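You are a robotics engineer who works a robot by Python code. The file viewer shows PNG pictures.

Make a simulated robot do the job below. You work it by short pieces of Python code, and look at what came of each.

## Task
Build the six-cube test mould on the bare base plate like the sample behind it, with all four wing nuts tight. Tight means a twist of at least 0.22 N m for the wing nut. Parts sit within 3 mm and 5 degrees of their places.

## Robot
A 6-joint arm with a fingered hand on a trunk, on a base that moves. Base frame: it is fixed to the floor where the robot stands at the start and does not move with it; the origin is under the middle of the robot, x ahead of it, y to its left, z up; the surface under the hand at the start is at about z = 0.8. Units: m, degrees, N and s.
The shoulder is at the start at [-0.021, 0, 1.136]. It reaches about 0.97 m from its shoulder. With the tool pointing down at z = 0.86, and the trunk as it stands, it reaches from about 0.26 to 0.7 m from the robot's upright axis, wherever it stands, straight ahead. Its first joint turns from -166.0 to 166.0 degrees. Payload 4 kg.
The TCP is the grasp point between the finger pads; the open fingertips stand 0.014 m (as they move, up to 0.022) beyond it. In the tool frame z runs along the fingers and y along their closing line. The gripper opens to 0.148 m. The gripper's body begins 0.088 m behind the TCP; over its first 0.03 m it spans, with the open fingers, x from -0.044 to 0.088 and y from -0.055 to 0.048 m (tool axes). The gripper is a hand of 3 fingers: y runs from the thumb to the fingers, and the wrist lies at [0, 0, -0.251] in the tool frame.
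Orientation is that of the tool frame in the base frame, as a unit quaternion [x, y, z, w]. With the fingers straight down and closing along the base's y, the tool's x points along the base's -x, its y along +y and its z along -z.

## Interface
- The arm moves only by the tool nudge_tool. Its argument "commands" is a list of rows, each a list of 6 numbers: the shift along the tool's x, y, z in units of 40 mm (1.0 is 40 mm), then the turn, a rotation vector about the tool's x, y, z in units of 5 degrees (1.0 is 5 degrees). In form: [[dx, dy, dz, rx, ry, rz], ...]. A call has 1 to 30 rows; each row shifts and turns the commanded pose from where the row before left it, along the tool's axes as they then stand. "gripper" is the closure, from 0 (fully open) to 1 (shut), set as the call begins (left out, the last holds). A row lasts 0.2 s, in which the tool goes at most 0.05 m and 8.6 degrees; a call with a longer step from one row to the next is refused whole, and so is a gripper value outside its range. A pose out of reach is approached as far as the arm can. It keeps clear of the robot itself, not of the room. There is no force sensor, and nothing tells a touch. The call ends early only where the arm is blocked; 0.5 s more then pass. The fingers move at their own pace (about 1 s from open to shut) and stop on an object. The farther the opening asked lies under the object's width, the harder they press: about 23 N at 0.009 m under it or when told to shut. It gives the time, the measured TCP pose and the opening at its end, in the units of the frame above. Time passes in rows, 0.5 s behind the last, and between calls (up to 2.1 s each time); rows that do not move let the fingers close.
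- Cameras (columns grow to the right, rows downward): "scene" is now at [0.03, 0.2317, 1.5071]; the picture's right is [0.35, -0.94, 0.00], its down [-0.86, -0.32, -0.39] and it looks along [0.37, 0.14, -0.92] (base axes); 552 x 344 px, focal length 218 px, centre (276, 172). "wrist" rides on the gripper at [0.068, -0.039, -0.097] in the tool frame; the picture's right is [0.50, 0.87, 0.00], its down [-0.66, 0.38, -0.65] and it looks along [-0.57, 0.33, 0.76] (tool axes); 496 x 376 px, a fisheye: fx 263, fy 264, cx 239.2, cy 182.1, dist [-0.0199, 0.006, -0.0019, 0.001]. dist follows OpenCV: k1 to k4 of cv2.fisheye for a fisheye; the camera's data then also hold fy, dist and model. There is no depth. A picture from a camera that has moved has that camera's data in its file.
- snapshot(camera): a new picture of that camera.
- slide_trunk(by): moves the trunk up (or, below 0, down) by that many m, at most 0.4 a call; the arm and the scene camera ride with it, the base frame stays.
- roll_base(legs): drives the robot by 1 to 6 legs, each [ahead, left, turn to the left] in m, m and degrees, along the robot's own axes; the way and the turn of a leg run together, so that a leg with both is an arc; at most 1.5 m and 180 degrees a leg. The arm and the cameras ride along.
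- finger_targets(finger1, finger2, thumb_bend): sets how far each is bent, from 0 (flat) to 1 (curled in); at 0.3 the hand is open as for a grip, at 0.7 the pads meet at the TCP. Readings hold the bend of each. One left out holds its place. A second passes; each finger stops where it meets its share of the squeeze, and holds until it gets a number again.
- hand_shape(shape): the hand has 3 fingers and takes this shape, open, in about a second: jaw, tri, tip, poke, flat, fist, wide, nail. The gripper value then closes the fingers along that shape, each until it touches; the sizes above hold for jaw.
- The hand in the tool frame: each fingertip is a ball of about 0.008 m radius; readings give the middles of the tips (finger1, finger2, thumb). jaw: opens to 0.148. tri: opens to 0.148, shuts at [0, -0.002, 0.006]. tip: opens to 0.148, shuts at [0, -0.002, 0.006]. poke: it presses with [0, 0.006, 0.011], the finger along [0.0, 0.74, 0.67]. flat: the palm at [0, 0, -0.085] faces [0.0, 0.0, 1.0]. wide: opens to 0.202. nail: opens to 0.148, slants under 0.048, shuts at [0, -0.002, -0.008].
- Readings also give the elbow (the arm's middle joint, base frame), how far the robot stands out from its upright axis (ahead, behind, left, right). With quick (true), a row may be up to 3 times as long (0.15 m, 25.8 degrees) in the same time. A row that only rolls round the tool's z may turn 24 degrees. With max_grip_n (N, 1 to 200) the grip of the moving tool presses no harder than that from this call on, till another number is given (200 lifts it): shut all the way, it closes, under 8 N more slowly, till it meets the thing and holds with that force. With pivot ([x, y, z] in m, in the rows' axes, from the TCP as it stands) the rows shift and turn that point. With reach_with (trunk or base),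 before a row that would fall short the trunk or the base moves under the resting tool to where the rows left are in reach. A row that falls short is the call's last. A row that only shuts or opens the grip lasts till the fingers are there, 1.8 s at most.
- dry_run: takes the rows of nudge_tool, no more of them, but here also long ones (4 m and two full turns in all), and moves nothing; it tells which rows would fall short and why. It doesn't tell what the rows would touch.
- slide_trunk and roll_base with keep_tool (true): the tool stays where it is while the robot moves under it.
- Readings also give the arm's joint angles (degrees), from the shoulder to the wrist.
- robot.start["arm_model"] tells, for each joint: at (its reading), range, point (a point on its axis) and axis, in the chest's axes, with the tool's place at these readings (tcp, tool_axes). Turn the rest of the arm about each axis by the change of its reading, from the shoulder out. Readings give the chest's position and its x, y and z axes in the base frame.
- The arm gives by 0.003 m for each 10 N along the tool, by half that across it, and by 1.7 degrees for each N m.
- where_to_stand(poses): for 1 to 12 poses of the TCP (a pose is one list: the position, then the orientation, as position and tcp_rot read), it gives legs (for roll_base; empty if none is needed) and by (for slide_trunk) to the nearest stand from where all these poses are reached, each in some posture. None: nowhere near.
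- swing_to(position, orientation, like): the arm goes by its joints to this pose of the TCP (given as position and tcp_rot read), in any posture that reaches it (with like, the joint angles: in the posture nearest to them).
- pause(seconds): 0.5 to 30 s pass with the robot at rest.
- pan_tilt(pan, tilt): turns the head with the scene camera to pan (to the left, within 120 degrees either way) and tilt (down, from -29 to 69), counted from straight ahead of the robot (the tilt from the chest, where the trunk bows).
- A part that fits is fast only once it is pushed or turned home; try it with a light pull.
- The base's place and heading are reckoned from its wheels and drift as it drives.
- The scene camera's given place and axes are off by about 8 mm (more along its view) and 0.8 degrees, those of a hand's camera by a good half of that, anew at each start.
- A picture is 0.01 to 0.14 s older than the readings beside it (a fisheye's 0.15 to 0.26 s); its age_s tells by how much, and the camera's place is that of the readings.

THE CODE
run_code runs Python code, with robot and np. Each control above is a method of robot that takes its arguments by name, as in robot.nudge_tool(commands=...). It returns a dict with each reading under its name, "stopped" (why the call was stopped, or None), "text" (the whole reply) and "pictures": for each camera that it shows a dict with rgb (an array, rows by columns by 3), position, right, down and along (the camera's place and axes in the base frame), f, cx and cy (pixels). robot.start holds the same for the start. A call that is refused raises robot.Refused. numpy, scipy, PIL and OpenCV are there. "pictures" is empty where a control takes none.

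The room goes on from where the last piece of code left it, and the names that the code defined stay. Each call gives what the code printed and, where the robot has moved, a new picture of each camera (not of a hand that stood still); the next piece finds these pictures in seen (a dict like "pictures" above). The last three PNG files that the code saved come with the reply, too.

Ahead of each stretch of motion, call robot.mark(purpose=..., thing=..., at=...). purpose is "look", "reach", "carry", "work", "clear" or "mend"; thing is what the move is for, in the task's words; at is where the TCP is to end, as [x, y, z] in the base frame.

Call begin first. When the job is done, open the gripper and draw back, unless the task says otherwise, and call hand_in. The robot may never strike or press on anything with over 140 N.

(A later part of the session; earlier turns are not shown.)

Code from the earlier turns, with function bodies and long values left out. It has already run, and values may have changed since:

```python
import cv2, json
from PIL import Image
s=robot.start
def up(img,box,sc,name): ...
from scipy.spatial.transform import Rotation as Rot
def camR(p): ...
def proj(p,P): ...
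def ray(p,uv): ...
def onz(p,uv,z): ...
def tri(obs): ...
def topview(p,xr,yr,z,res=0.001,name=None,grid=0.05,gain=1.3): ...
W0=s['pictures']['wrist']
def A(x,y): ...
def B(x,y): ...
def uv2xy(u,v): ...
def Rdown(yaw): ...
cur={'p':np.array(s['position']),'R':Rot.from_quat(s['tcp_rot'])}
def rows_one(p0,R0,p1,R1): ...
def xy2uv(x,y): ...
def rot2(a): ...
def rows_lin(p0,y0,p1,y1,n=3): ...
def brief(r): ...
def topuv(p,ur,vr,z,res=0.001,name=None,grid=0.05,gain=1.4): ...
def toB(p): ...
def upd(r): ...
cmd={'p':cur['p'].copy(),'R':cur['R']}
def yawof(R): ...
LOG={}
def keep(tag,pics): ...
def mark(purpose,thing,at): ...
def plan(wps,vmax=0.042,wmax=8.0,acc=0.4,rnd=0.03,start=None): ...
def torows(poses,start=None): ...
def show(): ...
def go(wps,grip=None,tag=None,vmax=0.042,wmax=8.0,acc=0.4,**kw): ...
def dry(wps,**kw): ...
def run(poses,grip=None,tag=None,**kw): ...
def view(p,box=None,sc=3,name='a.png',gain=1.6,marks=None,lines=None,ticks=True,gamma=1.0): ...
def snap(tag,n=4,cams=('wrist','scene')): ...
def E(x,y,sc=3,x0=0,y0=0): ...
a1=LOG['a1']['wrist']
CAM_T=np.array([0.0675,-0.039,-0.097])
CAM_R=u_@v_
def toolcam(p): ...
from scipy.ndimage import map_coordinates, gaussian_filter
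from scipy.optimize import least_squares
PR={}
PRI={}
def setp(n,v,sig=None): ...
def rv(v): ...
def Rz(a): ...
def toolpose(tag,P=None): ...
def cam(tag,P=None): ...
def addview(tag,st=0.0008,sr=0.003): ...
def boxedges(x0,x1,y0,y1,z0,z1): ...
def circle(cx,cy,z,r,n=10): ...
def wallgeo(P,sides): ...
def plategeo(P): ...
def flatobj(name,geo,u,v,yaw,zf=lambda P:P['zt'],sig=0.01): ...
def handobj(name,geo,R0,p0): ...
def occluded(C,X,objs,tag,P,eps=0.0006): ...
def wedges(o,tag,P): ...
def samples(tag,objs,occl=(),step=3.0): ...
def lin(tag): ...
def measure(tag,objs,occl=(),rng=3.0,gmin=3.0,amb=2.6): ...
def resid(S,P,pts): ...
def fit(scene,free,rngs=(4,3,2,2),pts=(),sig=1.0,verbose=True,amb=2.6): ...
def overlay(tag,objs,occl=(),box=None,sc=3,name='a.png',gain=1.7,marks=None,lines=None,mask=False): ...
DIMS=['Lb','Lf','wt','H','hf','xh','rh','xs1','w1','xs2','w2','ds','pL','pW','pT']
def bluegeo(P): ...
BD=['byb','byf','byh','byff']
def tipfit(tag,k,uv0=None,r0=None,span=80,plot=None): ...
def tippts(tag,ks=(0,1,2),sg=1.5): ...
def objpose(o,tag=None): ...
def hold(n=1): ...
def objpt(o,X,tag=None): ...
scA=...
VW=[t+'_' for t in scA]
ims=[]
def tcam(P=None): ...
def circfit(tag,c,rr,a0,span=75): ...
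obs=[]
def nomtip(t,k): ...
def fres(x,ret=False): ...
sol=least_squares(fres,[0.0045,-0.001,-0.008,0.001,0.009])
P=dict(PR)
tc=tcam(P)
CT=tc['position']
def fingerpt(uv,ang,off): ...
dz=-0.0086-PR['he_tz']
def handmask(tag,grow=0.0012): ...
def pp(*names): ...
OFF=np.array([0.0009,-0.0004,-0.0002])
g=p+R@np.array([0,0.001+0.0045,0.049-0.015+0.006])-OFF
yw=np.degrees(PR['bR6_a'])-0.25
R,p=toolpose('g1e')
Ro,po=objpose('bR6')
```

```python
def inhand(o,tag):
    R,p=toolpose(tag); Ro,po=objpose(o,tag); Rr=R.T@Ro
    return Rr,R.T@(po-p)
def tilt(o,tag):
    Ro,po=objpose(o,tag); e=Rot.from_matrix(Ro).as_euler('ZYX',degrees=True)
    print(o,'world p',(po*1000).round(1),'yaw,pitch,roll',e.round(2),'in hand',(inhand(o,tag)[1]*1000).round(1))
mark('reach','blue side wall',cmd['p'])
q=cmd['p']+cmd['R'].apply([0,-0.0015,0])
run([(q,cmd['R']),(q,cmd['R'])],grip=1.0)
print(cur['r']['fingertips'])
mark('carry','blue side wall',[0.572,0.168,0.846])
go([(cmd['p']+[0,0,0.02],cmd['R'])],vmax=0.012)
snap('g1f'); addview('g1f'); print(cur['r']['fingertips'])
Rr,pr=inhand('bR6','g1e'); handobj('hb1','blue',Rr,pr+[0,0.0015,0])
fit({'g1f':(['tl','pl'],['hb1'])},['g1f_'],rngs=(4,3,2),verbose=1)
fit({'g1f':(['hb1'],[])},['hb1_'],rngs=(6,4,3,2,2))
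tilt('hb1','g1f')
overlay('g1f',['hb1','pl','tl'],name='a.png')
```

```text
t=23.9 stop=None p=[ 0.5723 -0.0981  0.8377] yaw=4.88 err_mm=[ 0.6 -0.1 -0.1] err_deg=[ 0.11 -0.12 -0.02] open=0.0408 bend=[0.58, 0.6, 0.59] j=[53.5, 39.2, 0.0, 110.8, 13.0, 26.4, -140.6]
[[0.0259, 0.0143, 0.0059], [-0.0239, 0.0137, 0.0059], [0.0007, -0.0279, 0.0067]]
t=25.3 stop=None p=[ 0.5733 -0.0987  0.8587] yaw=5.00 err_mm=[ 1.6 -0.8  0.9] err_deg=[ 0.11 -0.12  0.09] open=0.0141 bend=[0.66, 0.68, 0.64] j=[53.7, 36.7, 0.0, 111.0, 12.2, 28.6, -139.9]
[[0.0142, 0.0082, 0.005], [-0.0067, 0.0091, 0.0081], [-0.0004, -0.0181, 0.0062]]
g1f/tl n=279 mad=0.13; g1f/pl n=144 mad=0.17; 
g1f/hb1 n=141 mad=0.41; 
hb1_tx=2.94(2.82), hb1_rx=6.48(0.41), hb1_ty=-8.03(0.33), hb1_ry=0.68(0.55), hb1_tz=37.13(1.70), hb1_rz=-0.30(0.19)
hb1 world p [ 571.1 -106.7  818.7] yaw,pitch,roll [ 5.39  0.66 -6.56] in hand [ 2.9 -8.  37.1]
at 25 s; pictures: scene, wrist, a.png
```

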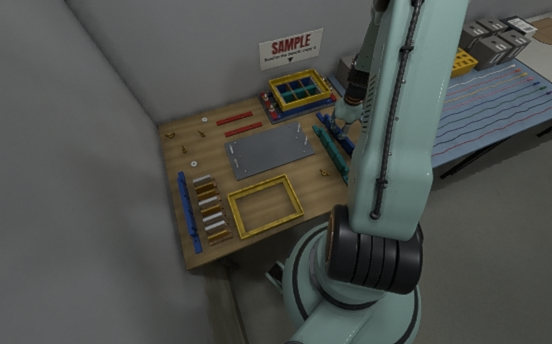

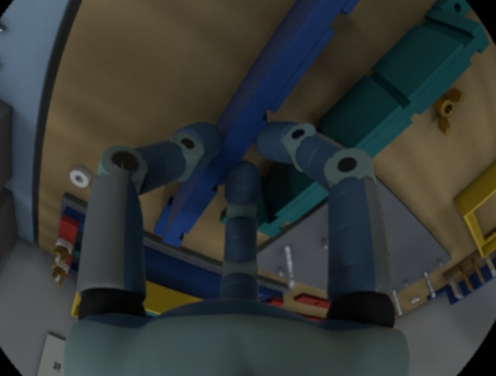

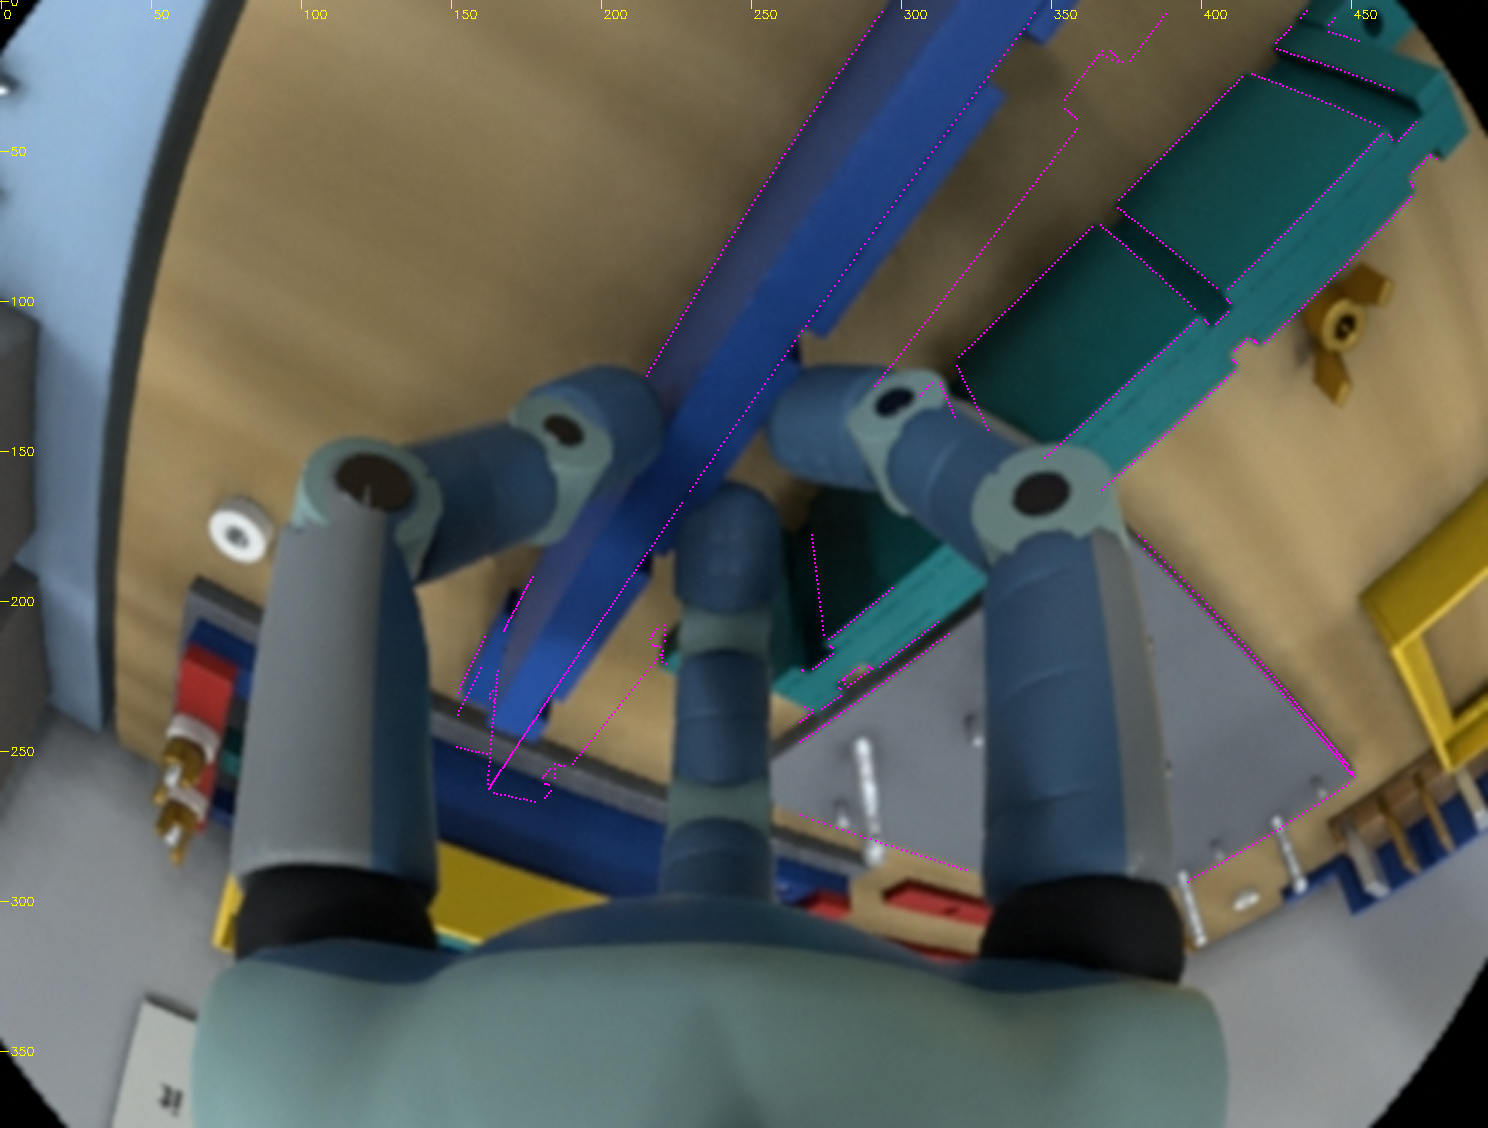

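```python
Rr,pr=inhand('bR6','g1f'); handobj('hb1','blue',Rr,pr)
fit({'g1f':(['hb1'],[])},['hb1_'],rngs=(6,4,3,2,2))
tilt('hb1','g1f'); pp('zt','bR6_')
overlay('g1f',['hb1','pl','tl'],name='a.png')
```

```text
g1f/hb1 n=264 mad=0.15; 
hb1_tx=0.44(0.33), hb1_rx=-1.12(0.20), hb1_ty=-4.36(0.15), hb1_ry=-0.03(0.26), hb1_tz=57.80(0.45), hb1_rz=0.14(0.10)
hb1 world p [ 573.4 -102.7  798. ] yaw,pitch,roll [ 5.02 -0.03  1.12] in hand [ 0.4 -4.4 57.8]
zt=797.57, bR6_u=573.02, bR6_v=-102.36, bR6_a=5.16
at 25 s; pictures: a.png
```

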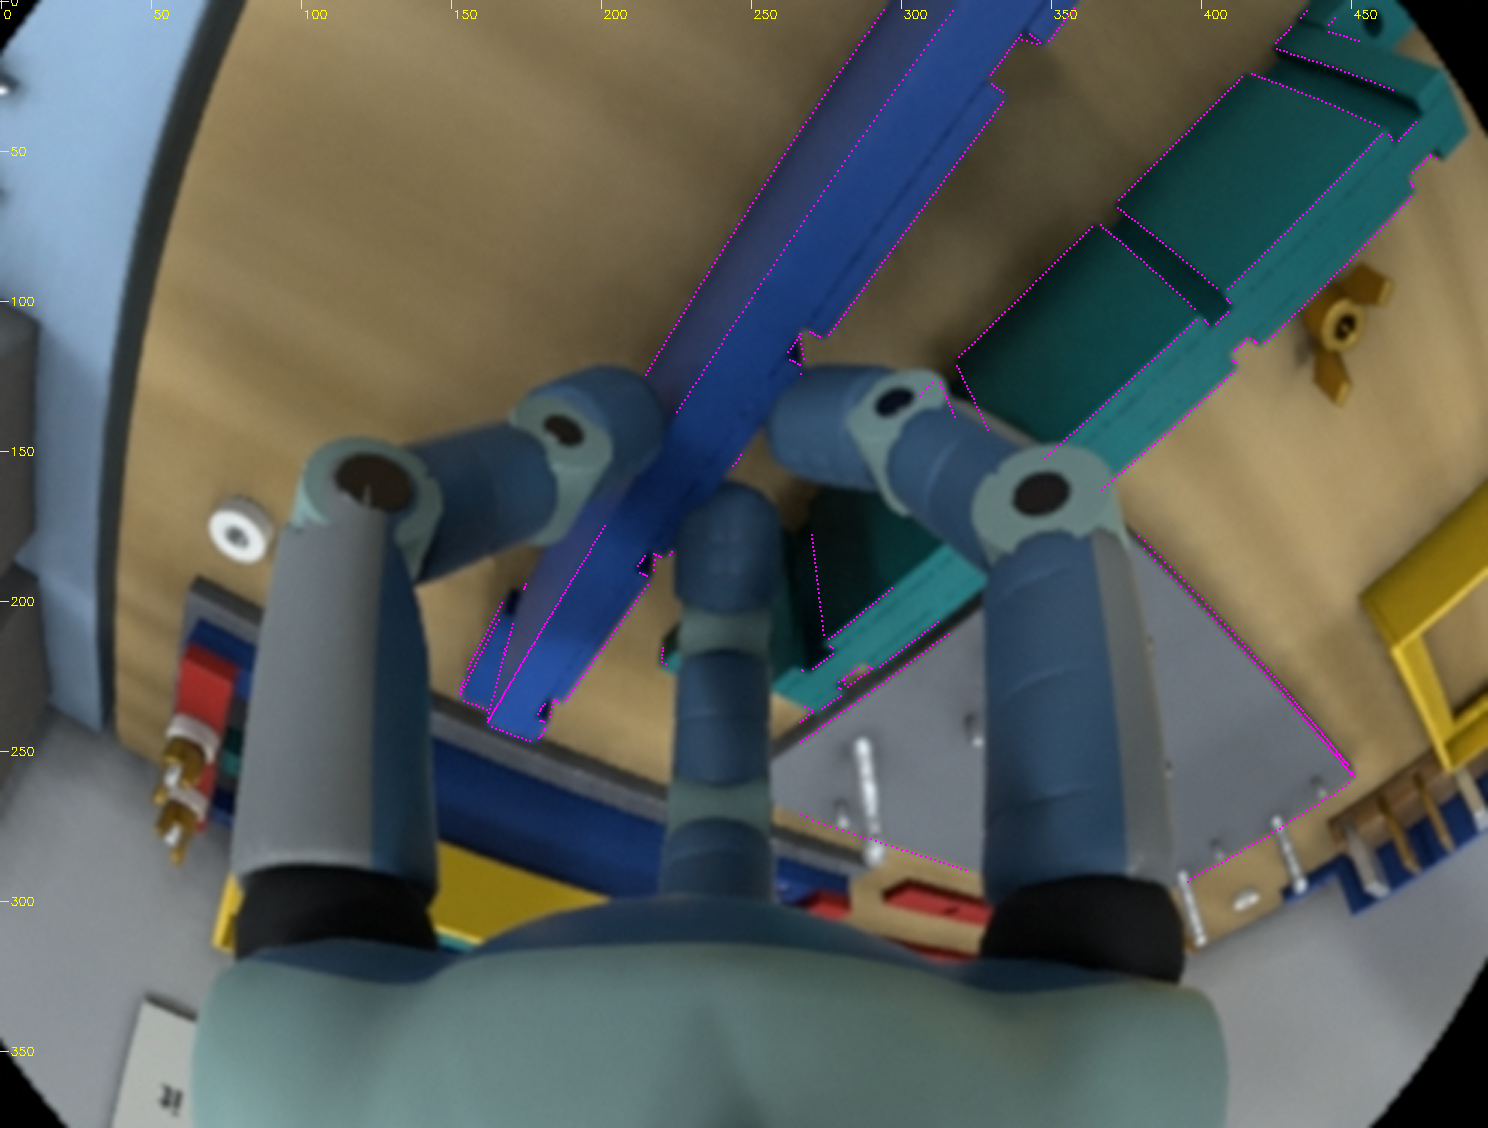

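```python
def grip(g,**kw):
    r=robot.nudge_tool(commands=[[0,0,0,0,0,0]],gripper=float(g),**kw); upd(r); show(); print(r['fingertips']); return r
mark('mend','blue side wall',cmd['p']-[0,0,0.021])
grip(0.72)
go([(cmd['p']-[0,0,0.021],cmd['R'])],vmax=0.015)
grip(1.0)
snap('g1g'); addview('g1g')
Rr,pr=inhand('bR6','g1g'); handobj('hb1','blue',Rr,pr)
fit({'g1g':(['tl','pl'],['hb1'])},['g1g_'],rngs=(4,3,2),verbose=1)
fit({'g1g':(['hb1'],[])},['hb1_'],rngs=(6,4,3,2,2))
tilt('hb1','g1g')
overlay('g1g',['hb1','pl','tl'],name='a.png')
```

```text
t=26.4 stop=None p=[ 0.573  -0.0991  0.8586] yaw=4.88 err_mm=[ 1.2 -1.1  0.8] err_deg=[ 0.11 -0.12 -0.02] open=0.0413 bend=[0.59, 0.58, 0.59] j=[53.7, 36.7, 0.0, 111.0, 12.1, 28.6, -139.9]
[[0.0238, 0.0144, 0.0061], [-0.0251, 0.0145, 0.0069], [0.0001, -0.0295, 0.0058]]
t=27.3 stop=None p=[ 0.5718 -0.0985  0.837 ] yaw=5.00 err_mm=[ 0.1 -0.5  0.2] err_deg=[ 0.11 -0.01  0.09] open=0.0407 bend=[0.59, 0.58, 0.59] j=[53.4, 39.3, 0.0, 110.7, 13.0, 26.4, -140.6]
t=28.6 stop=None p=[ 0.572  -0.0981  0.8371] yaw=5.00 err_mm=[ 0.3 -0.1  0.3] err_deg=[ 0.11 -0.12  0.09] open=0.0178 bend=[0.65, 0.66, 0.64] j=[53.4, 39.3, 0.0, 110.7, 13.1, 26.4, -140.6]
[[0.0152, 0.0085, 0.0059], [-0.0122, 0.0077, 0.0065], [-0.0003, -0.0191, 0.0061]]
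g1g/tl n=291 mad=0.12; g1g/pl n=126 mad=0.16; 
g1g/hb1 n=303 mad=0.13; 
hb1_tx=0.55(0.20), hb1_rx=0.17(0.16), hb1_ty=-5.38(0.11), hb1_ry=-0.05(0.20), hb1_tz=38.52(0.33), hb1_rz=0.12(0.09)
hb1 world p [ 573.3 -102.6  797.8] yaw,pitch,roll [ 5.03 -0.04 -0.09] in hand [ 0.5 -5.4 38.5]
at 29 s; pictures: scene, wrist, a.png
```

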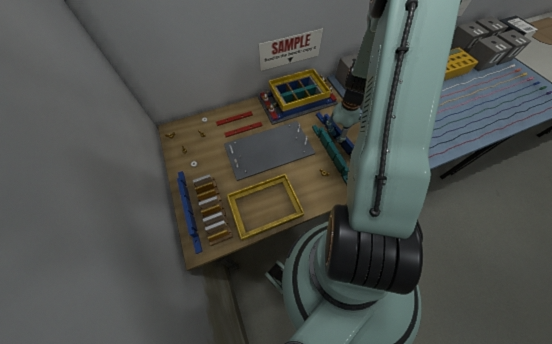

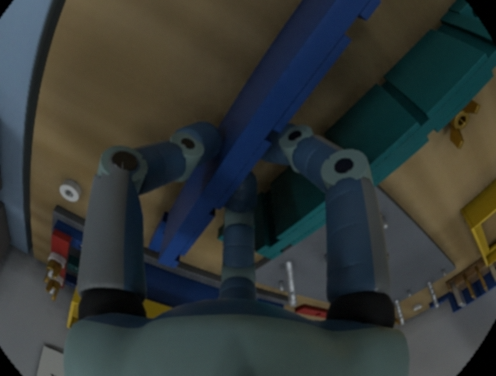

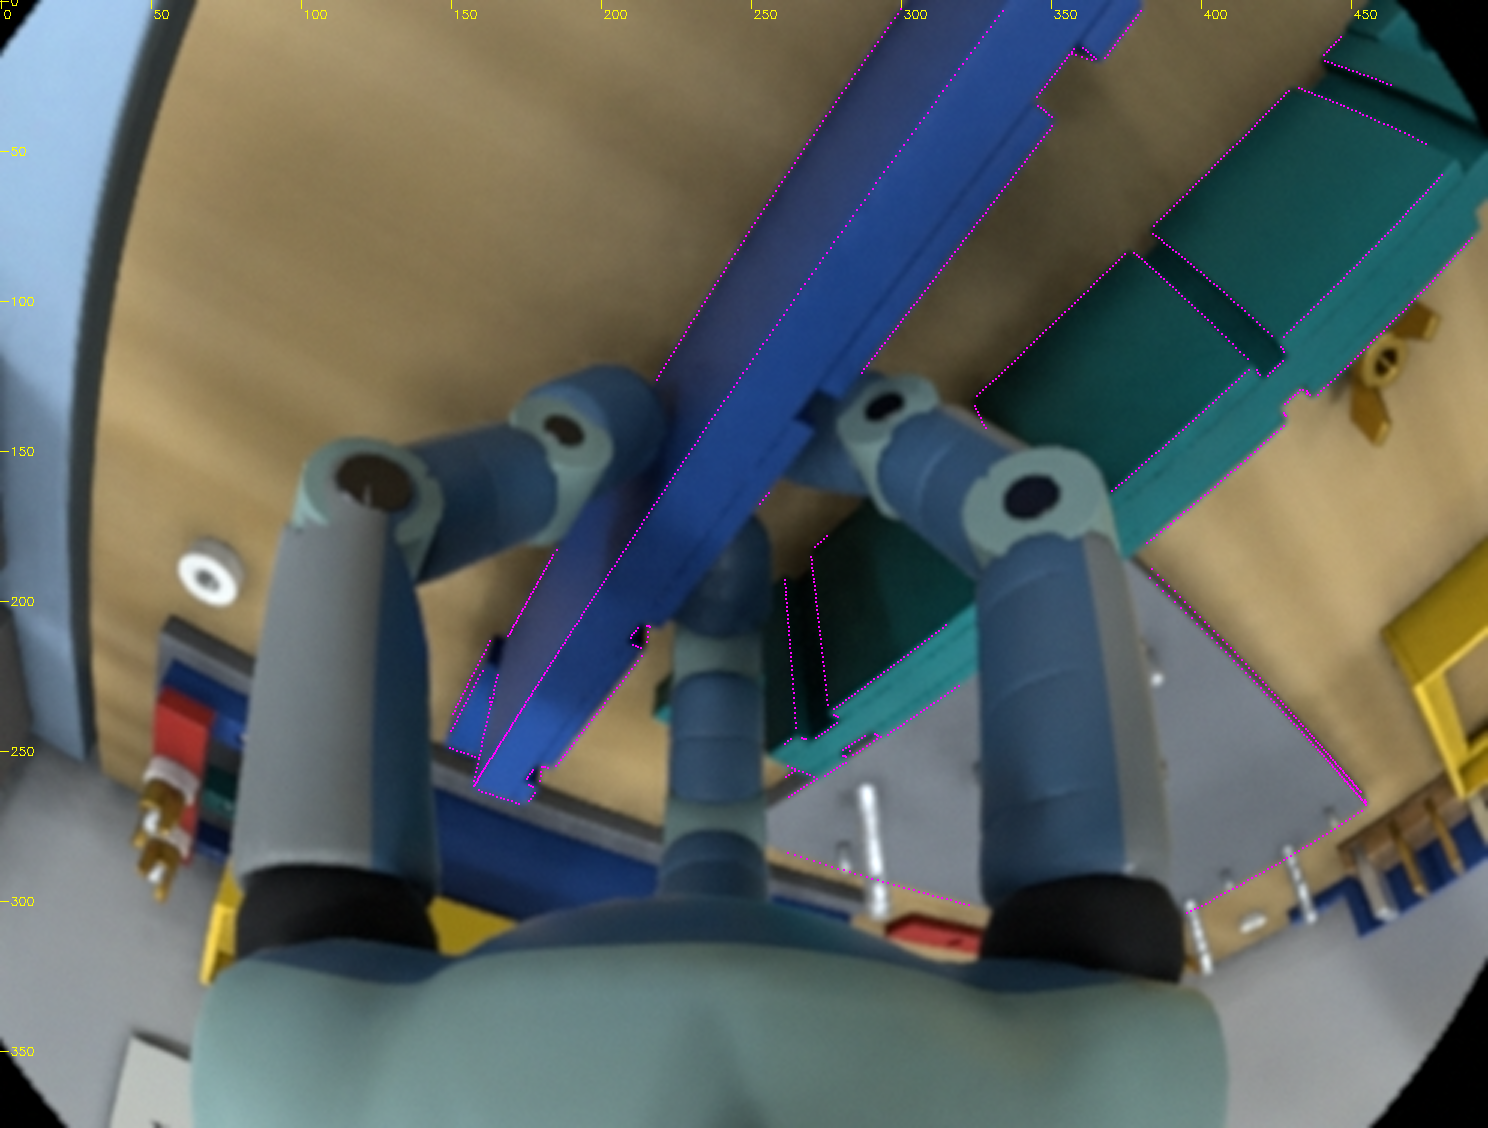

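```python
mark('carry','blue side wall',[0.572,0.168,0.846])
go([(cmd['p']+[0,0,0.025],cmd['R'])],vmax=0.012)
snap('g1h'); addview('g1h'); print(cur['r']['fingertips'])
fit({'g1h':(['tl','pl'],['hb1'])},['g1h_'],rngs=(4,3,2),verbose=1)
fit({'g1h':(['hb1'],[])},['hb1_'],rngs=(6,4,3,2,2))
tilt('hb1','g1h')
overlay('g1h',['hb1','pl','tl'],name='a.png')
```

```text
t=29.8 stop=None p=[ 0.572  -0.0979  0.865 ] yaw=4.88 err_mm=[0.2 0.  3.2] err_deg=[ 0.22 -0.13 -0.02] open=0.0144 bend=[0.7, 0.71, 0.64] j=[53.7, 36.0, 0.0, 111.1, 12.0, 29.4, -139.7]
[[0.0085, 0.0064, 0.0018], [-0.002, 0.0059, 0.0034], [-0.0002, -0.0176, 0.0058]]
g1h/tl n=97 mad=0.38; g1h/pl n=130 mad=0.54; 
g1h/hb1 n=270 mad=0.14; 
hb1_tx=-3.18(0.72), hb1_rx=-1.63(0.23), hb1_ty=-5.06(0.19), hb1_ry=-1.10(0.28), hb1_tz=46.55(0.72), hb1_rz=-1.12(0.11)
hb1 world p [ 577.5 -101.4  817.4] yaw,pitch,roll [ 6.47 -1.05  1.78] in hand [-3.2 -5.1 46.5]
at 30 s; pictures: scene, wrist, a.png
```

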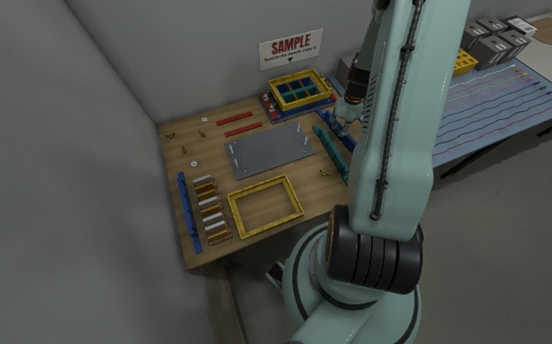

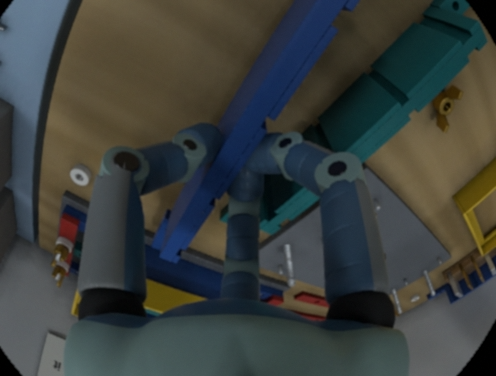

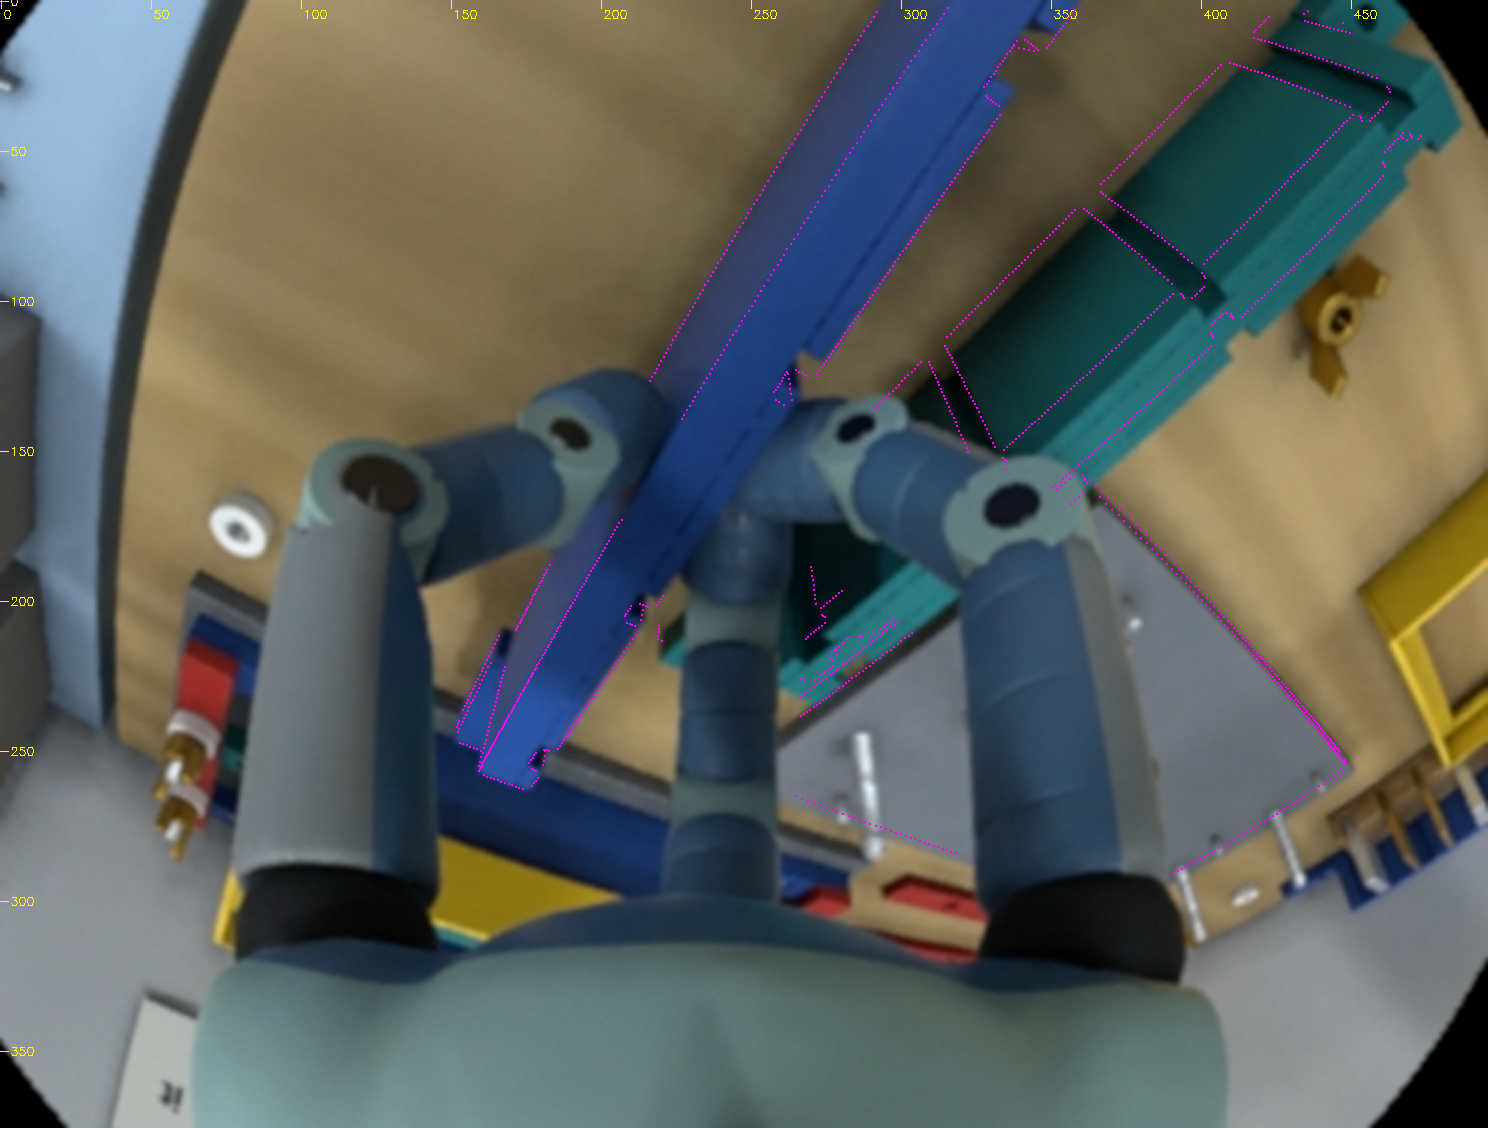

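```python
snap('g1i'); addview('g1i',0.004,0.005)
print(LOG['g1i']['wrist']['position'],LOG['g1h']['wrist']['position'],LOG['g1g']['wrist']['position'])
PR['g1i_tz']=-0.004
fit({'g1i':(['tl','pl'],['hb1'])},['g1i_'],rngs=(7,5,4,3,2))
print(toolpose('g1i')[1],cmd['p'])
setp('hb1_tz',0.052,0.01); setp('hb1_tx',0.0,0.01)
fit({'g1i':(['hb1'],[])},['hb1_'],rngs=(7,5,4,3,2,2))
tilt('hb1','g1i')
overlay('g1i',['hb1','pl','tl'],name='a.png')
```

```text
[ 0.5097 -0.1405  0.9602] [ 0.5097 -0.1405  0.9602] [ 0.5102 -0.1423  0.9334]
g1i/tl n=284 mad=0.13; g1i/pl n=150 mad=0.18; 
g1i_tx=-0.01(0.21), g1i_ty=-2.53(0.19), g1i_tz=-5.87(0.24), g1i_rx=0.07(0.08), g1i_ry=-0.05(0.10), g1i_rz=-0.03(0.08)
[ 0.5737 -0.098   0.8576] [ 0.5718 -0.098   0.8618]
g1i/hb1 n=290 mad=0.15; 
hb1_tx=-0.38(0.22), hb1_rx=-1.73(0.18), hb1_ty=-5.31(0.14), hb1_ry=-1.68(0.19), hb1_tz=45.82(0.33), hb1_rz=-0.95(0.08)
hb1 world p [ 574.7 -103.   811.7] yaw,pitch,roll [ 6.04 -1.71  1.92] in hand [-0.4 -5.3 45.8]
at 30 s; pictures: a.png
```

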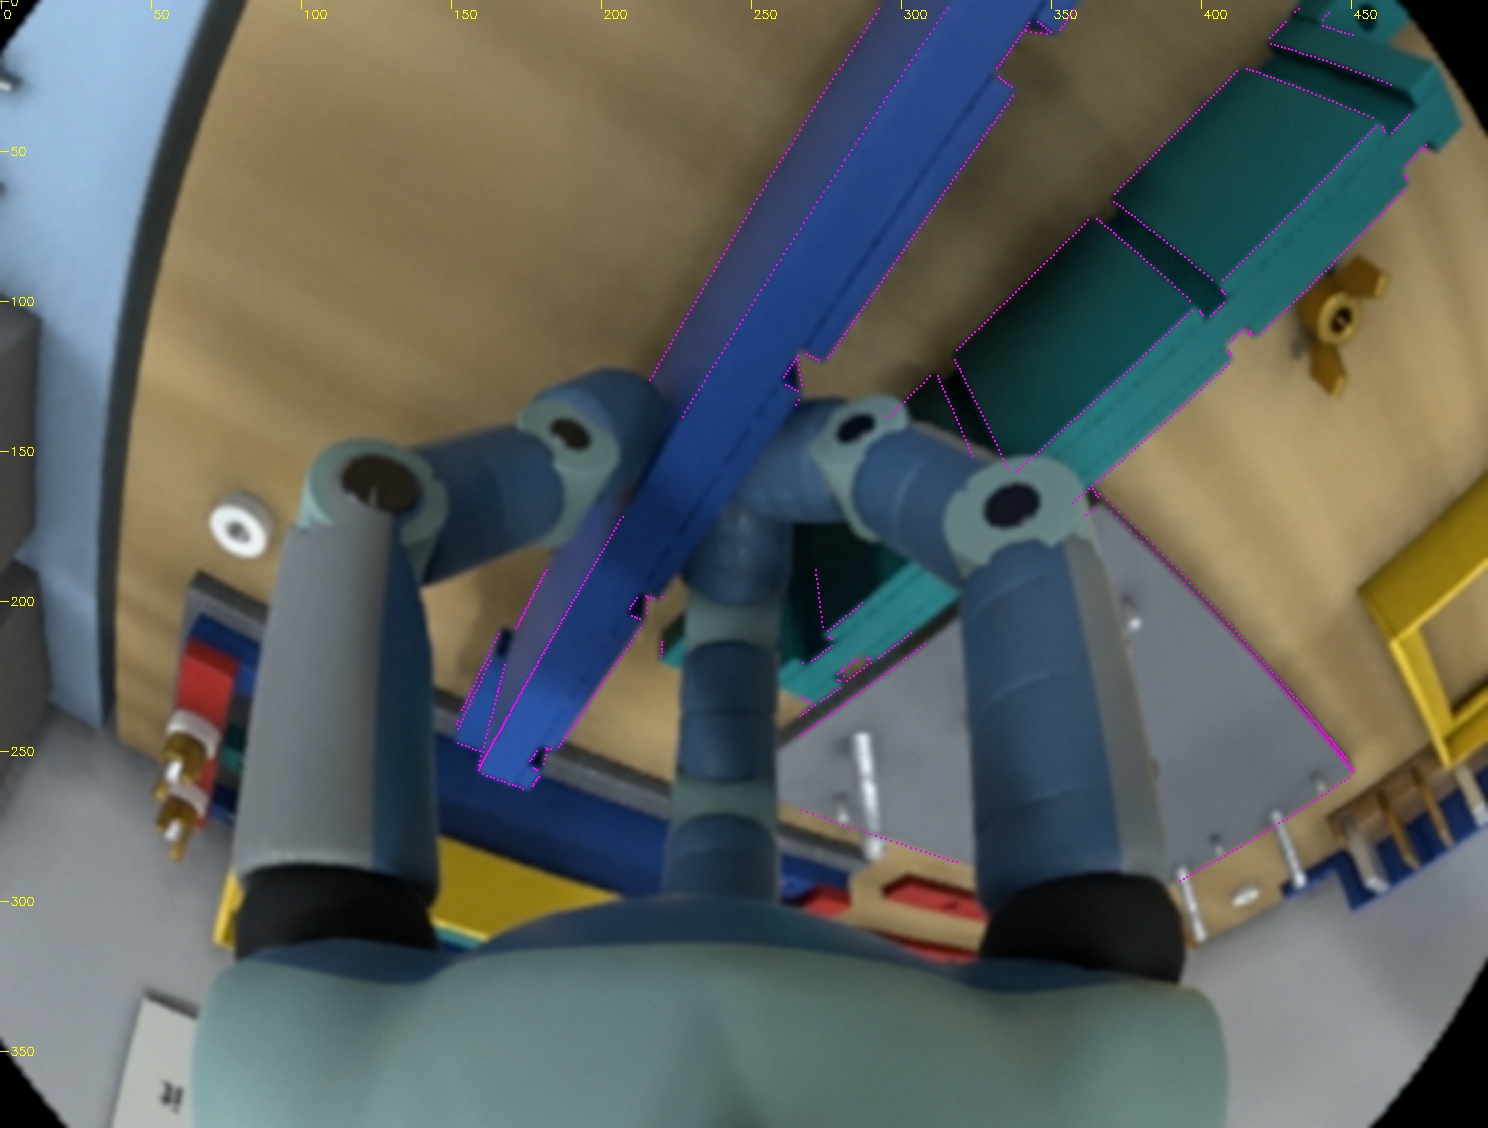

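```python
r=robot.pause(seconds=2.0); upd(r); show(); print(r['fingertips'])
snap('g1j'); addview('g1j',0.004,0.005); PR['g1j_tz']=-0.004
fit({'g1j':(['tl','pl'],['hb1'])},['g1j_'],rngs=(7,5,4,3,2))
print(toolpose('g1j')[1],cmd['p'])
fit({'g1j':(['hb1'],[])},['hb1_'],rngs=(5,4,3,2,2))
tilt('hb1','g1j')
overlay('g1j',['hb1','pl','tl'],name='a.png')
```

```text
t=31.8 stop=None p=[ 0.5723 -0.0981  0.8647] yaw=5.00 err_mm=[ 0.6 -0.1  2.9] err_deg=[-0.11  0.12  0.09] open=0.0137 bend=[0.71, 0.71, 0.65] j=[53.5, 36.0, 0.0, 111.1, 11.2, 29.3, -138.9]
[[0.0072, 0.0065, 0.0014], [-0.0026, 0.006, 0.0055], [-0.0002, -0.0176, 0.0058]]
g1j/tl n=284 mad=0.15; g1j/pl n=158 mad=0.20; 
g1j_tx=-1.50(0.22), g1j_ty=0.25(0.19), g1j_tz=-0.62(0.26), g1j_rx=-0.00(0.08), g1j_ry=0.04(0.11), g1j_rz=-0.15(0.09)
[ 0.5738 -0.0979  0.8623] [ 0.5718 -0.098   0.8618]
g1j/hb1 n=287 mad=0.15; 
hb1_tx=-0.14(0.22), hb1_rx=-1.40(0.18), hb1_ty=-5.50(0.14), hb1_ry=-1.01(0.19), hb1_tz=45.93(0.32), hb1_rz=-0.19(0.08)
hb1 world p [ 574.3 -103.4  816.4] yaw,pitch,roll [ 5.31 -0.79  1.34] in hand [-0.1 -5.5 45.9]
at 32 s; pictures: scene, wrist, a.png
```

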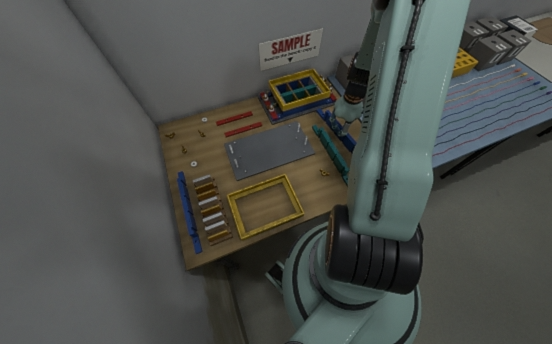

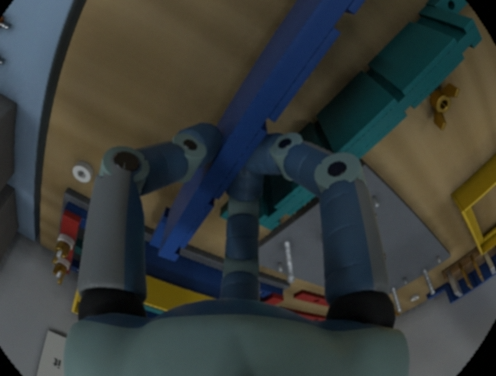

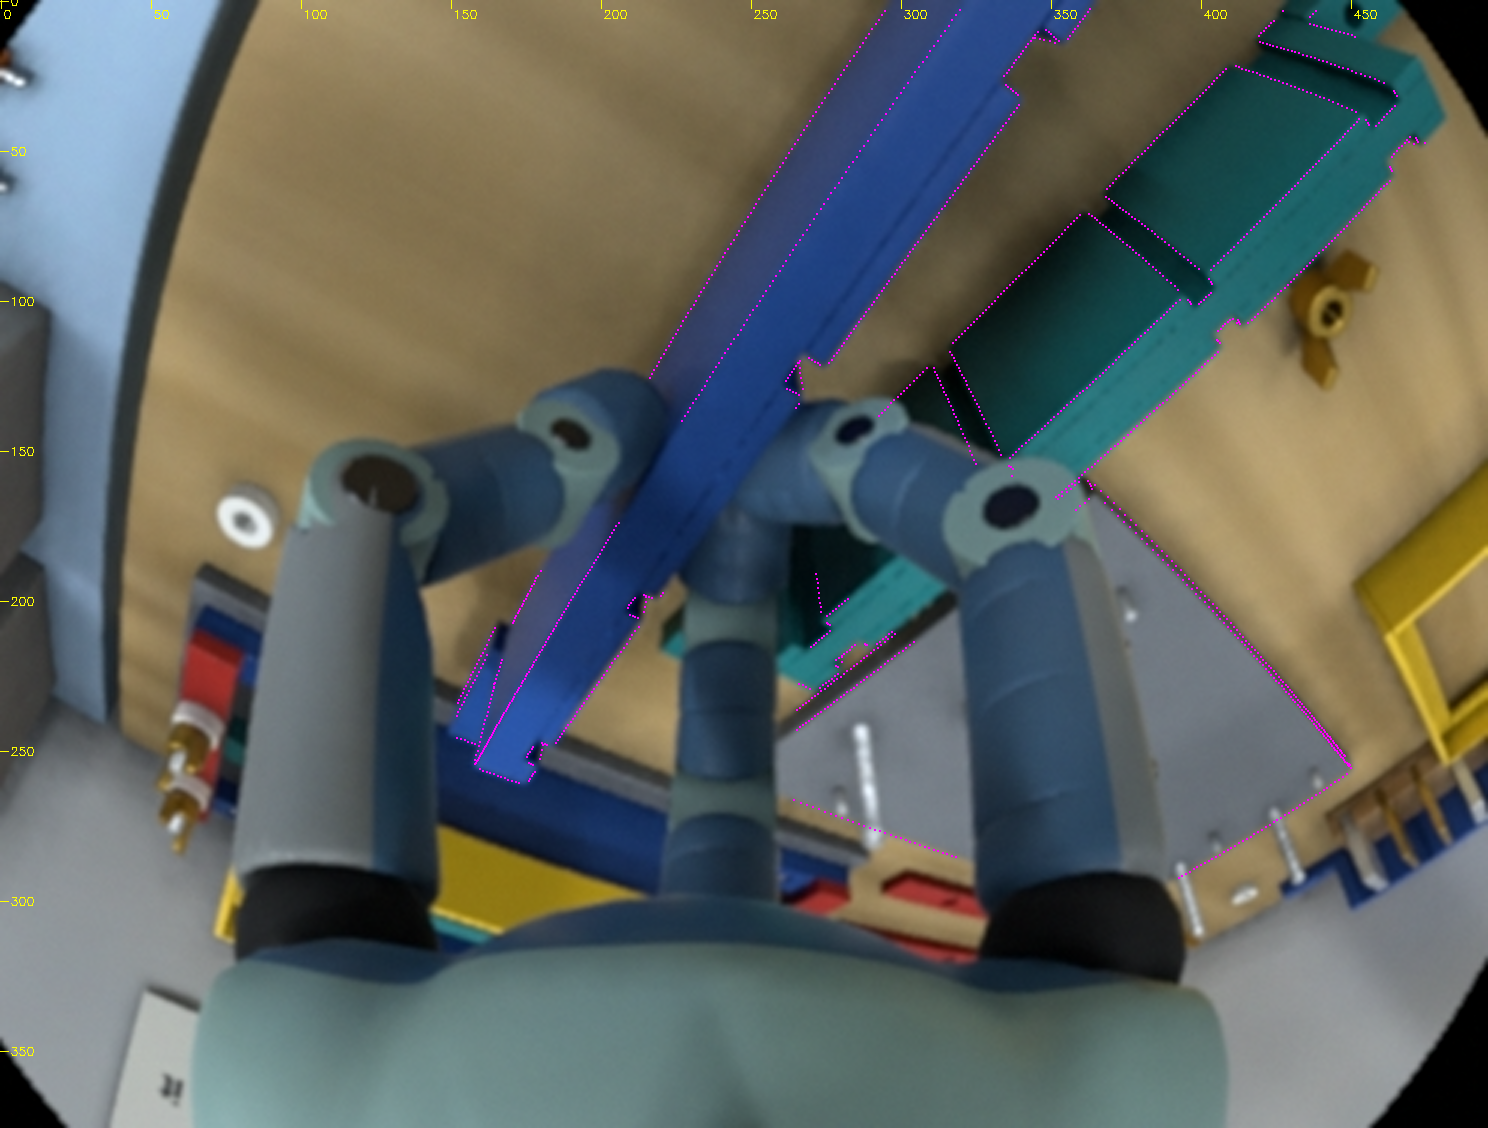

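```python
for n,v in dict(dy=0.067,dx=0.114,dh=0.011,dr=0.0025,sx=0.137,sy=0.0335,sh=0.046,sr=0.003).items(): setp(n,v,0.003)
def cyl_lines(c,R,p,x,y,z0,z1,r):
    A_=p+R@np.array([x,y,z0]); B_=p+R@np.array([x,y,z1]); ax=R[:,2]; n=np.cross(ax,A_-c['position']); n/=np.linalg.norm(n)
    a=np.linspace(0,2*np.pi,17); cir=np.stack([np.cos(a),np.sin(a),0*a],1)*r@R.T
    return [[A_+n*r,B_+n*r],[A_-n*r,B_-n*r],A_+cir,B_+cir]
def platelines(tag):
    R,p=objpose('pl'); c=cam(tag); L=[]
    for sx in(-1,1):
        for k in(-1,0,1): L+=cyl_lines(c,R,p,sx*PR['dx'],k*PR['dy'],PR['pT'],PR['pT']+PR['dh'],PR['dr'])
        for k in(-1,1): L+=cyl_lines(c,R,p,sx*PR['sx'],k*PR['sy'],PR['pT'],PR['pT']+PR['sh'],PR['sr'])
    return L
def duo(tag,box,sc,gain=1.7,lines=None):
    return np.concatenate([view(cam(tag),box,sc,None,gain),view(cam(tag),box,sc,None,gain,lines=lines if lines is not None else platelines(tag))],1)
Image.fromarray(duo('c1',(420,35,496,170),9)).save('a.png')
Image.fromarray(duo('a2',(250,180,340,260),8)).save('b.png')
Image.fromarray(np.concatenate([duo('c1',(180,60,260,145),8),duo('a1',(135,50,215,105),8)],0)).save('c.png')
```

```text
at 32 s; pictures: a.png, b.png, c.png
```

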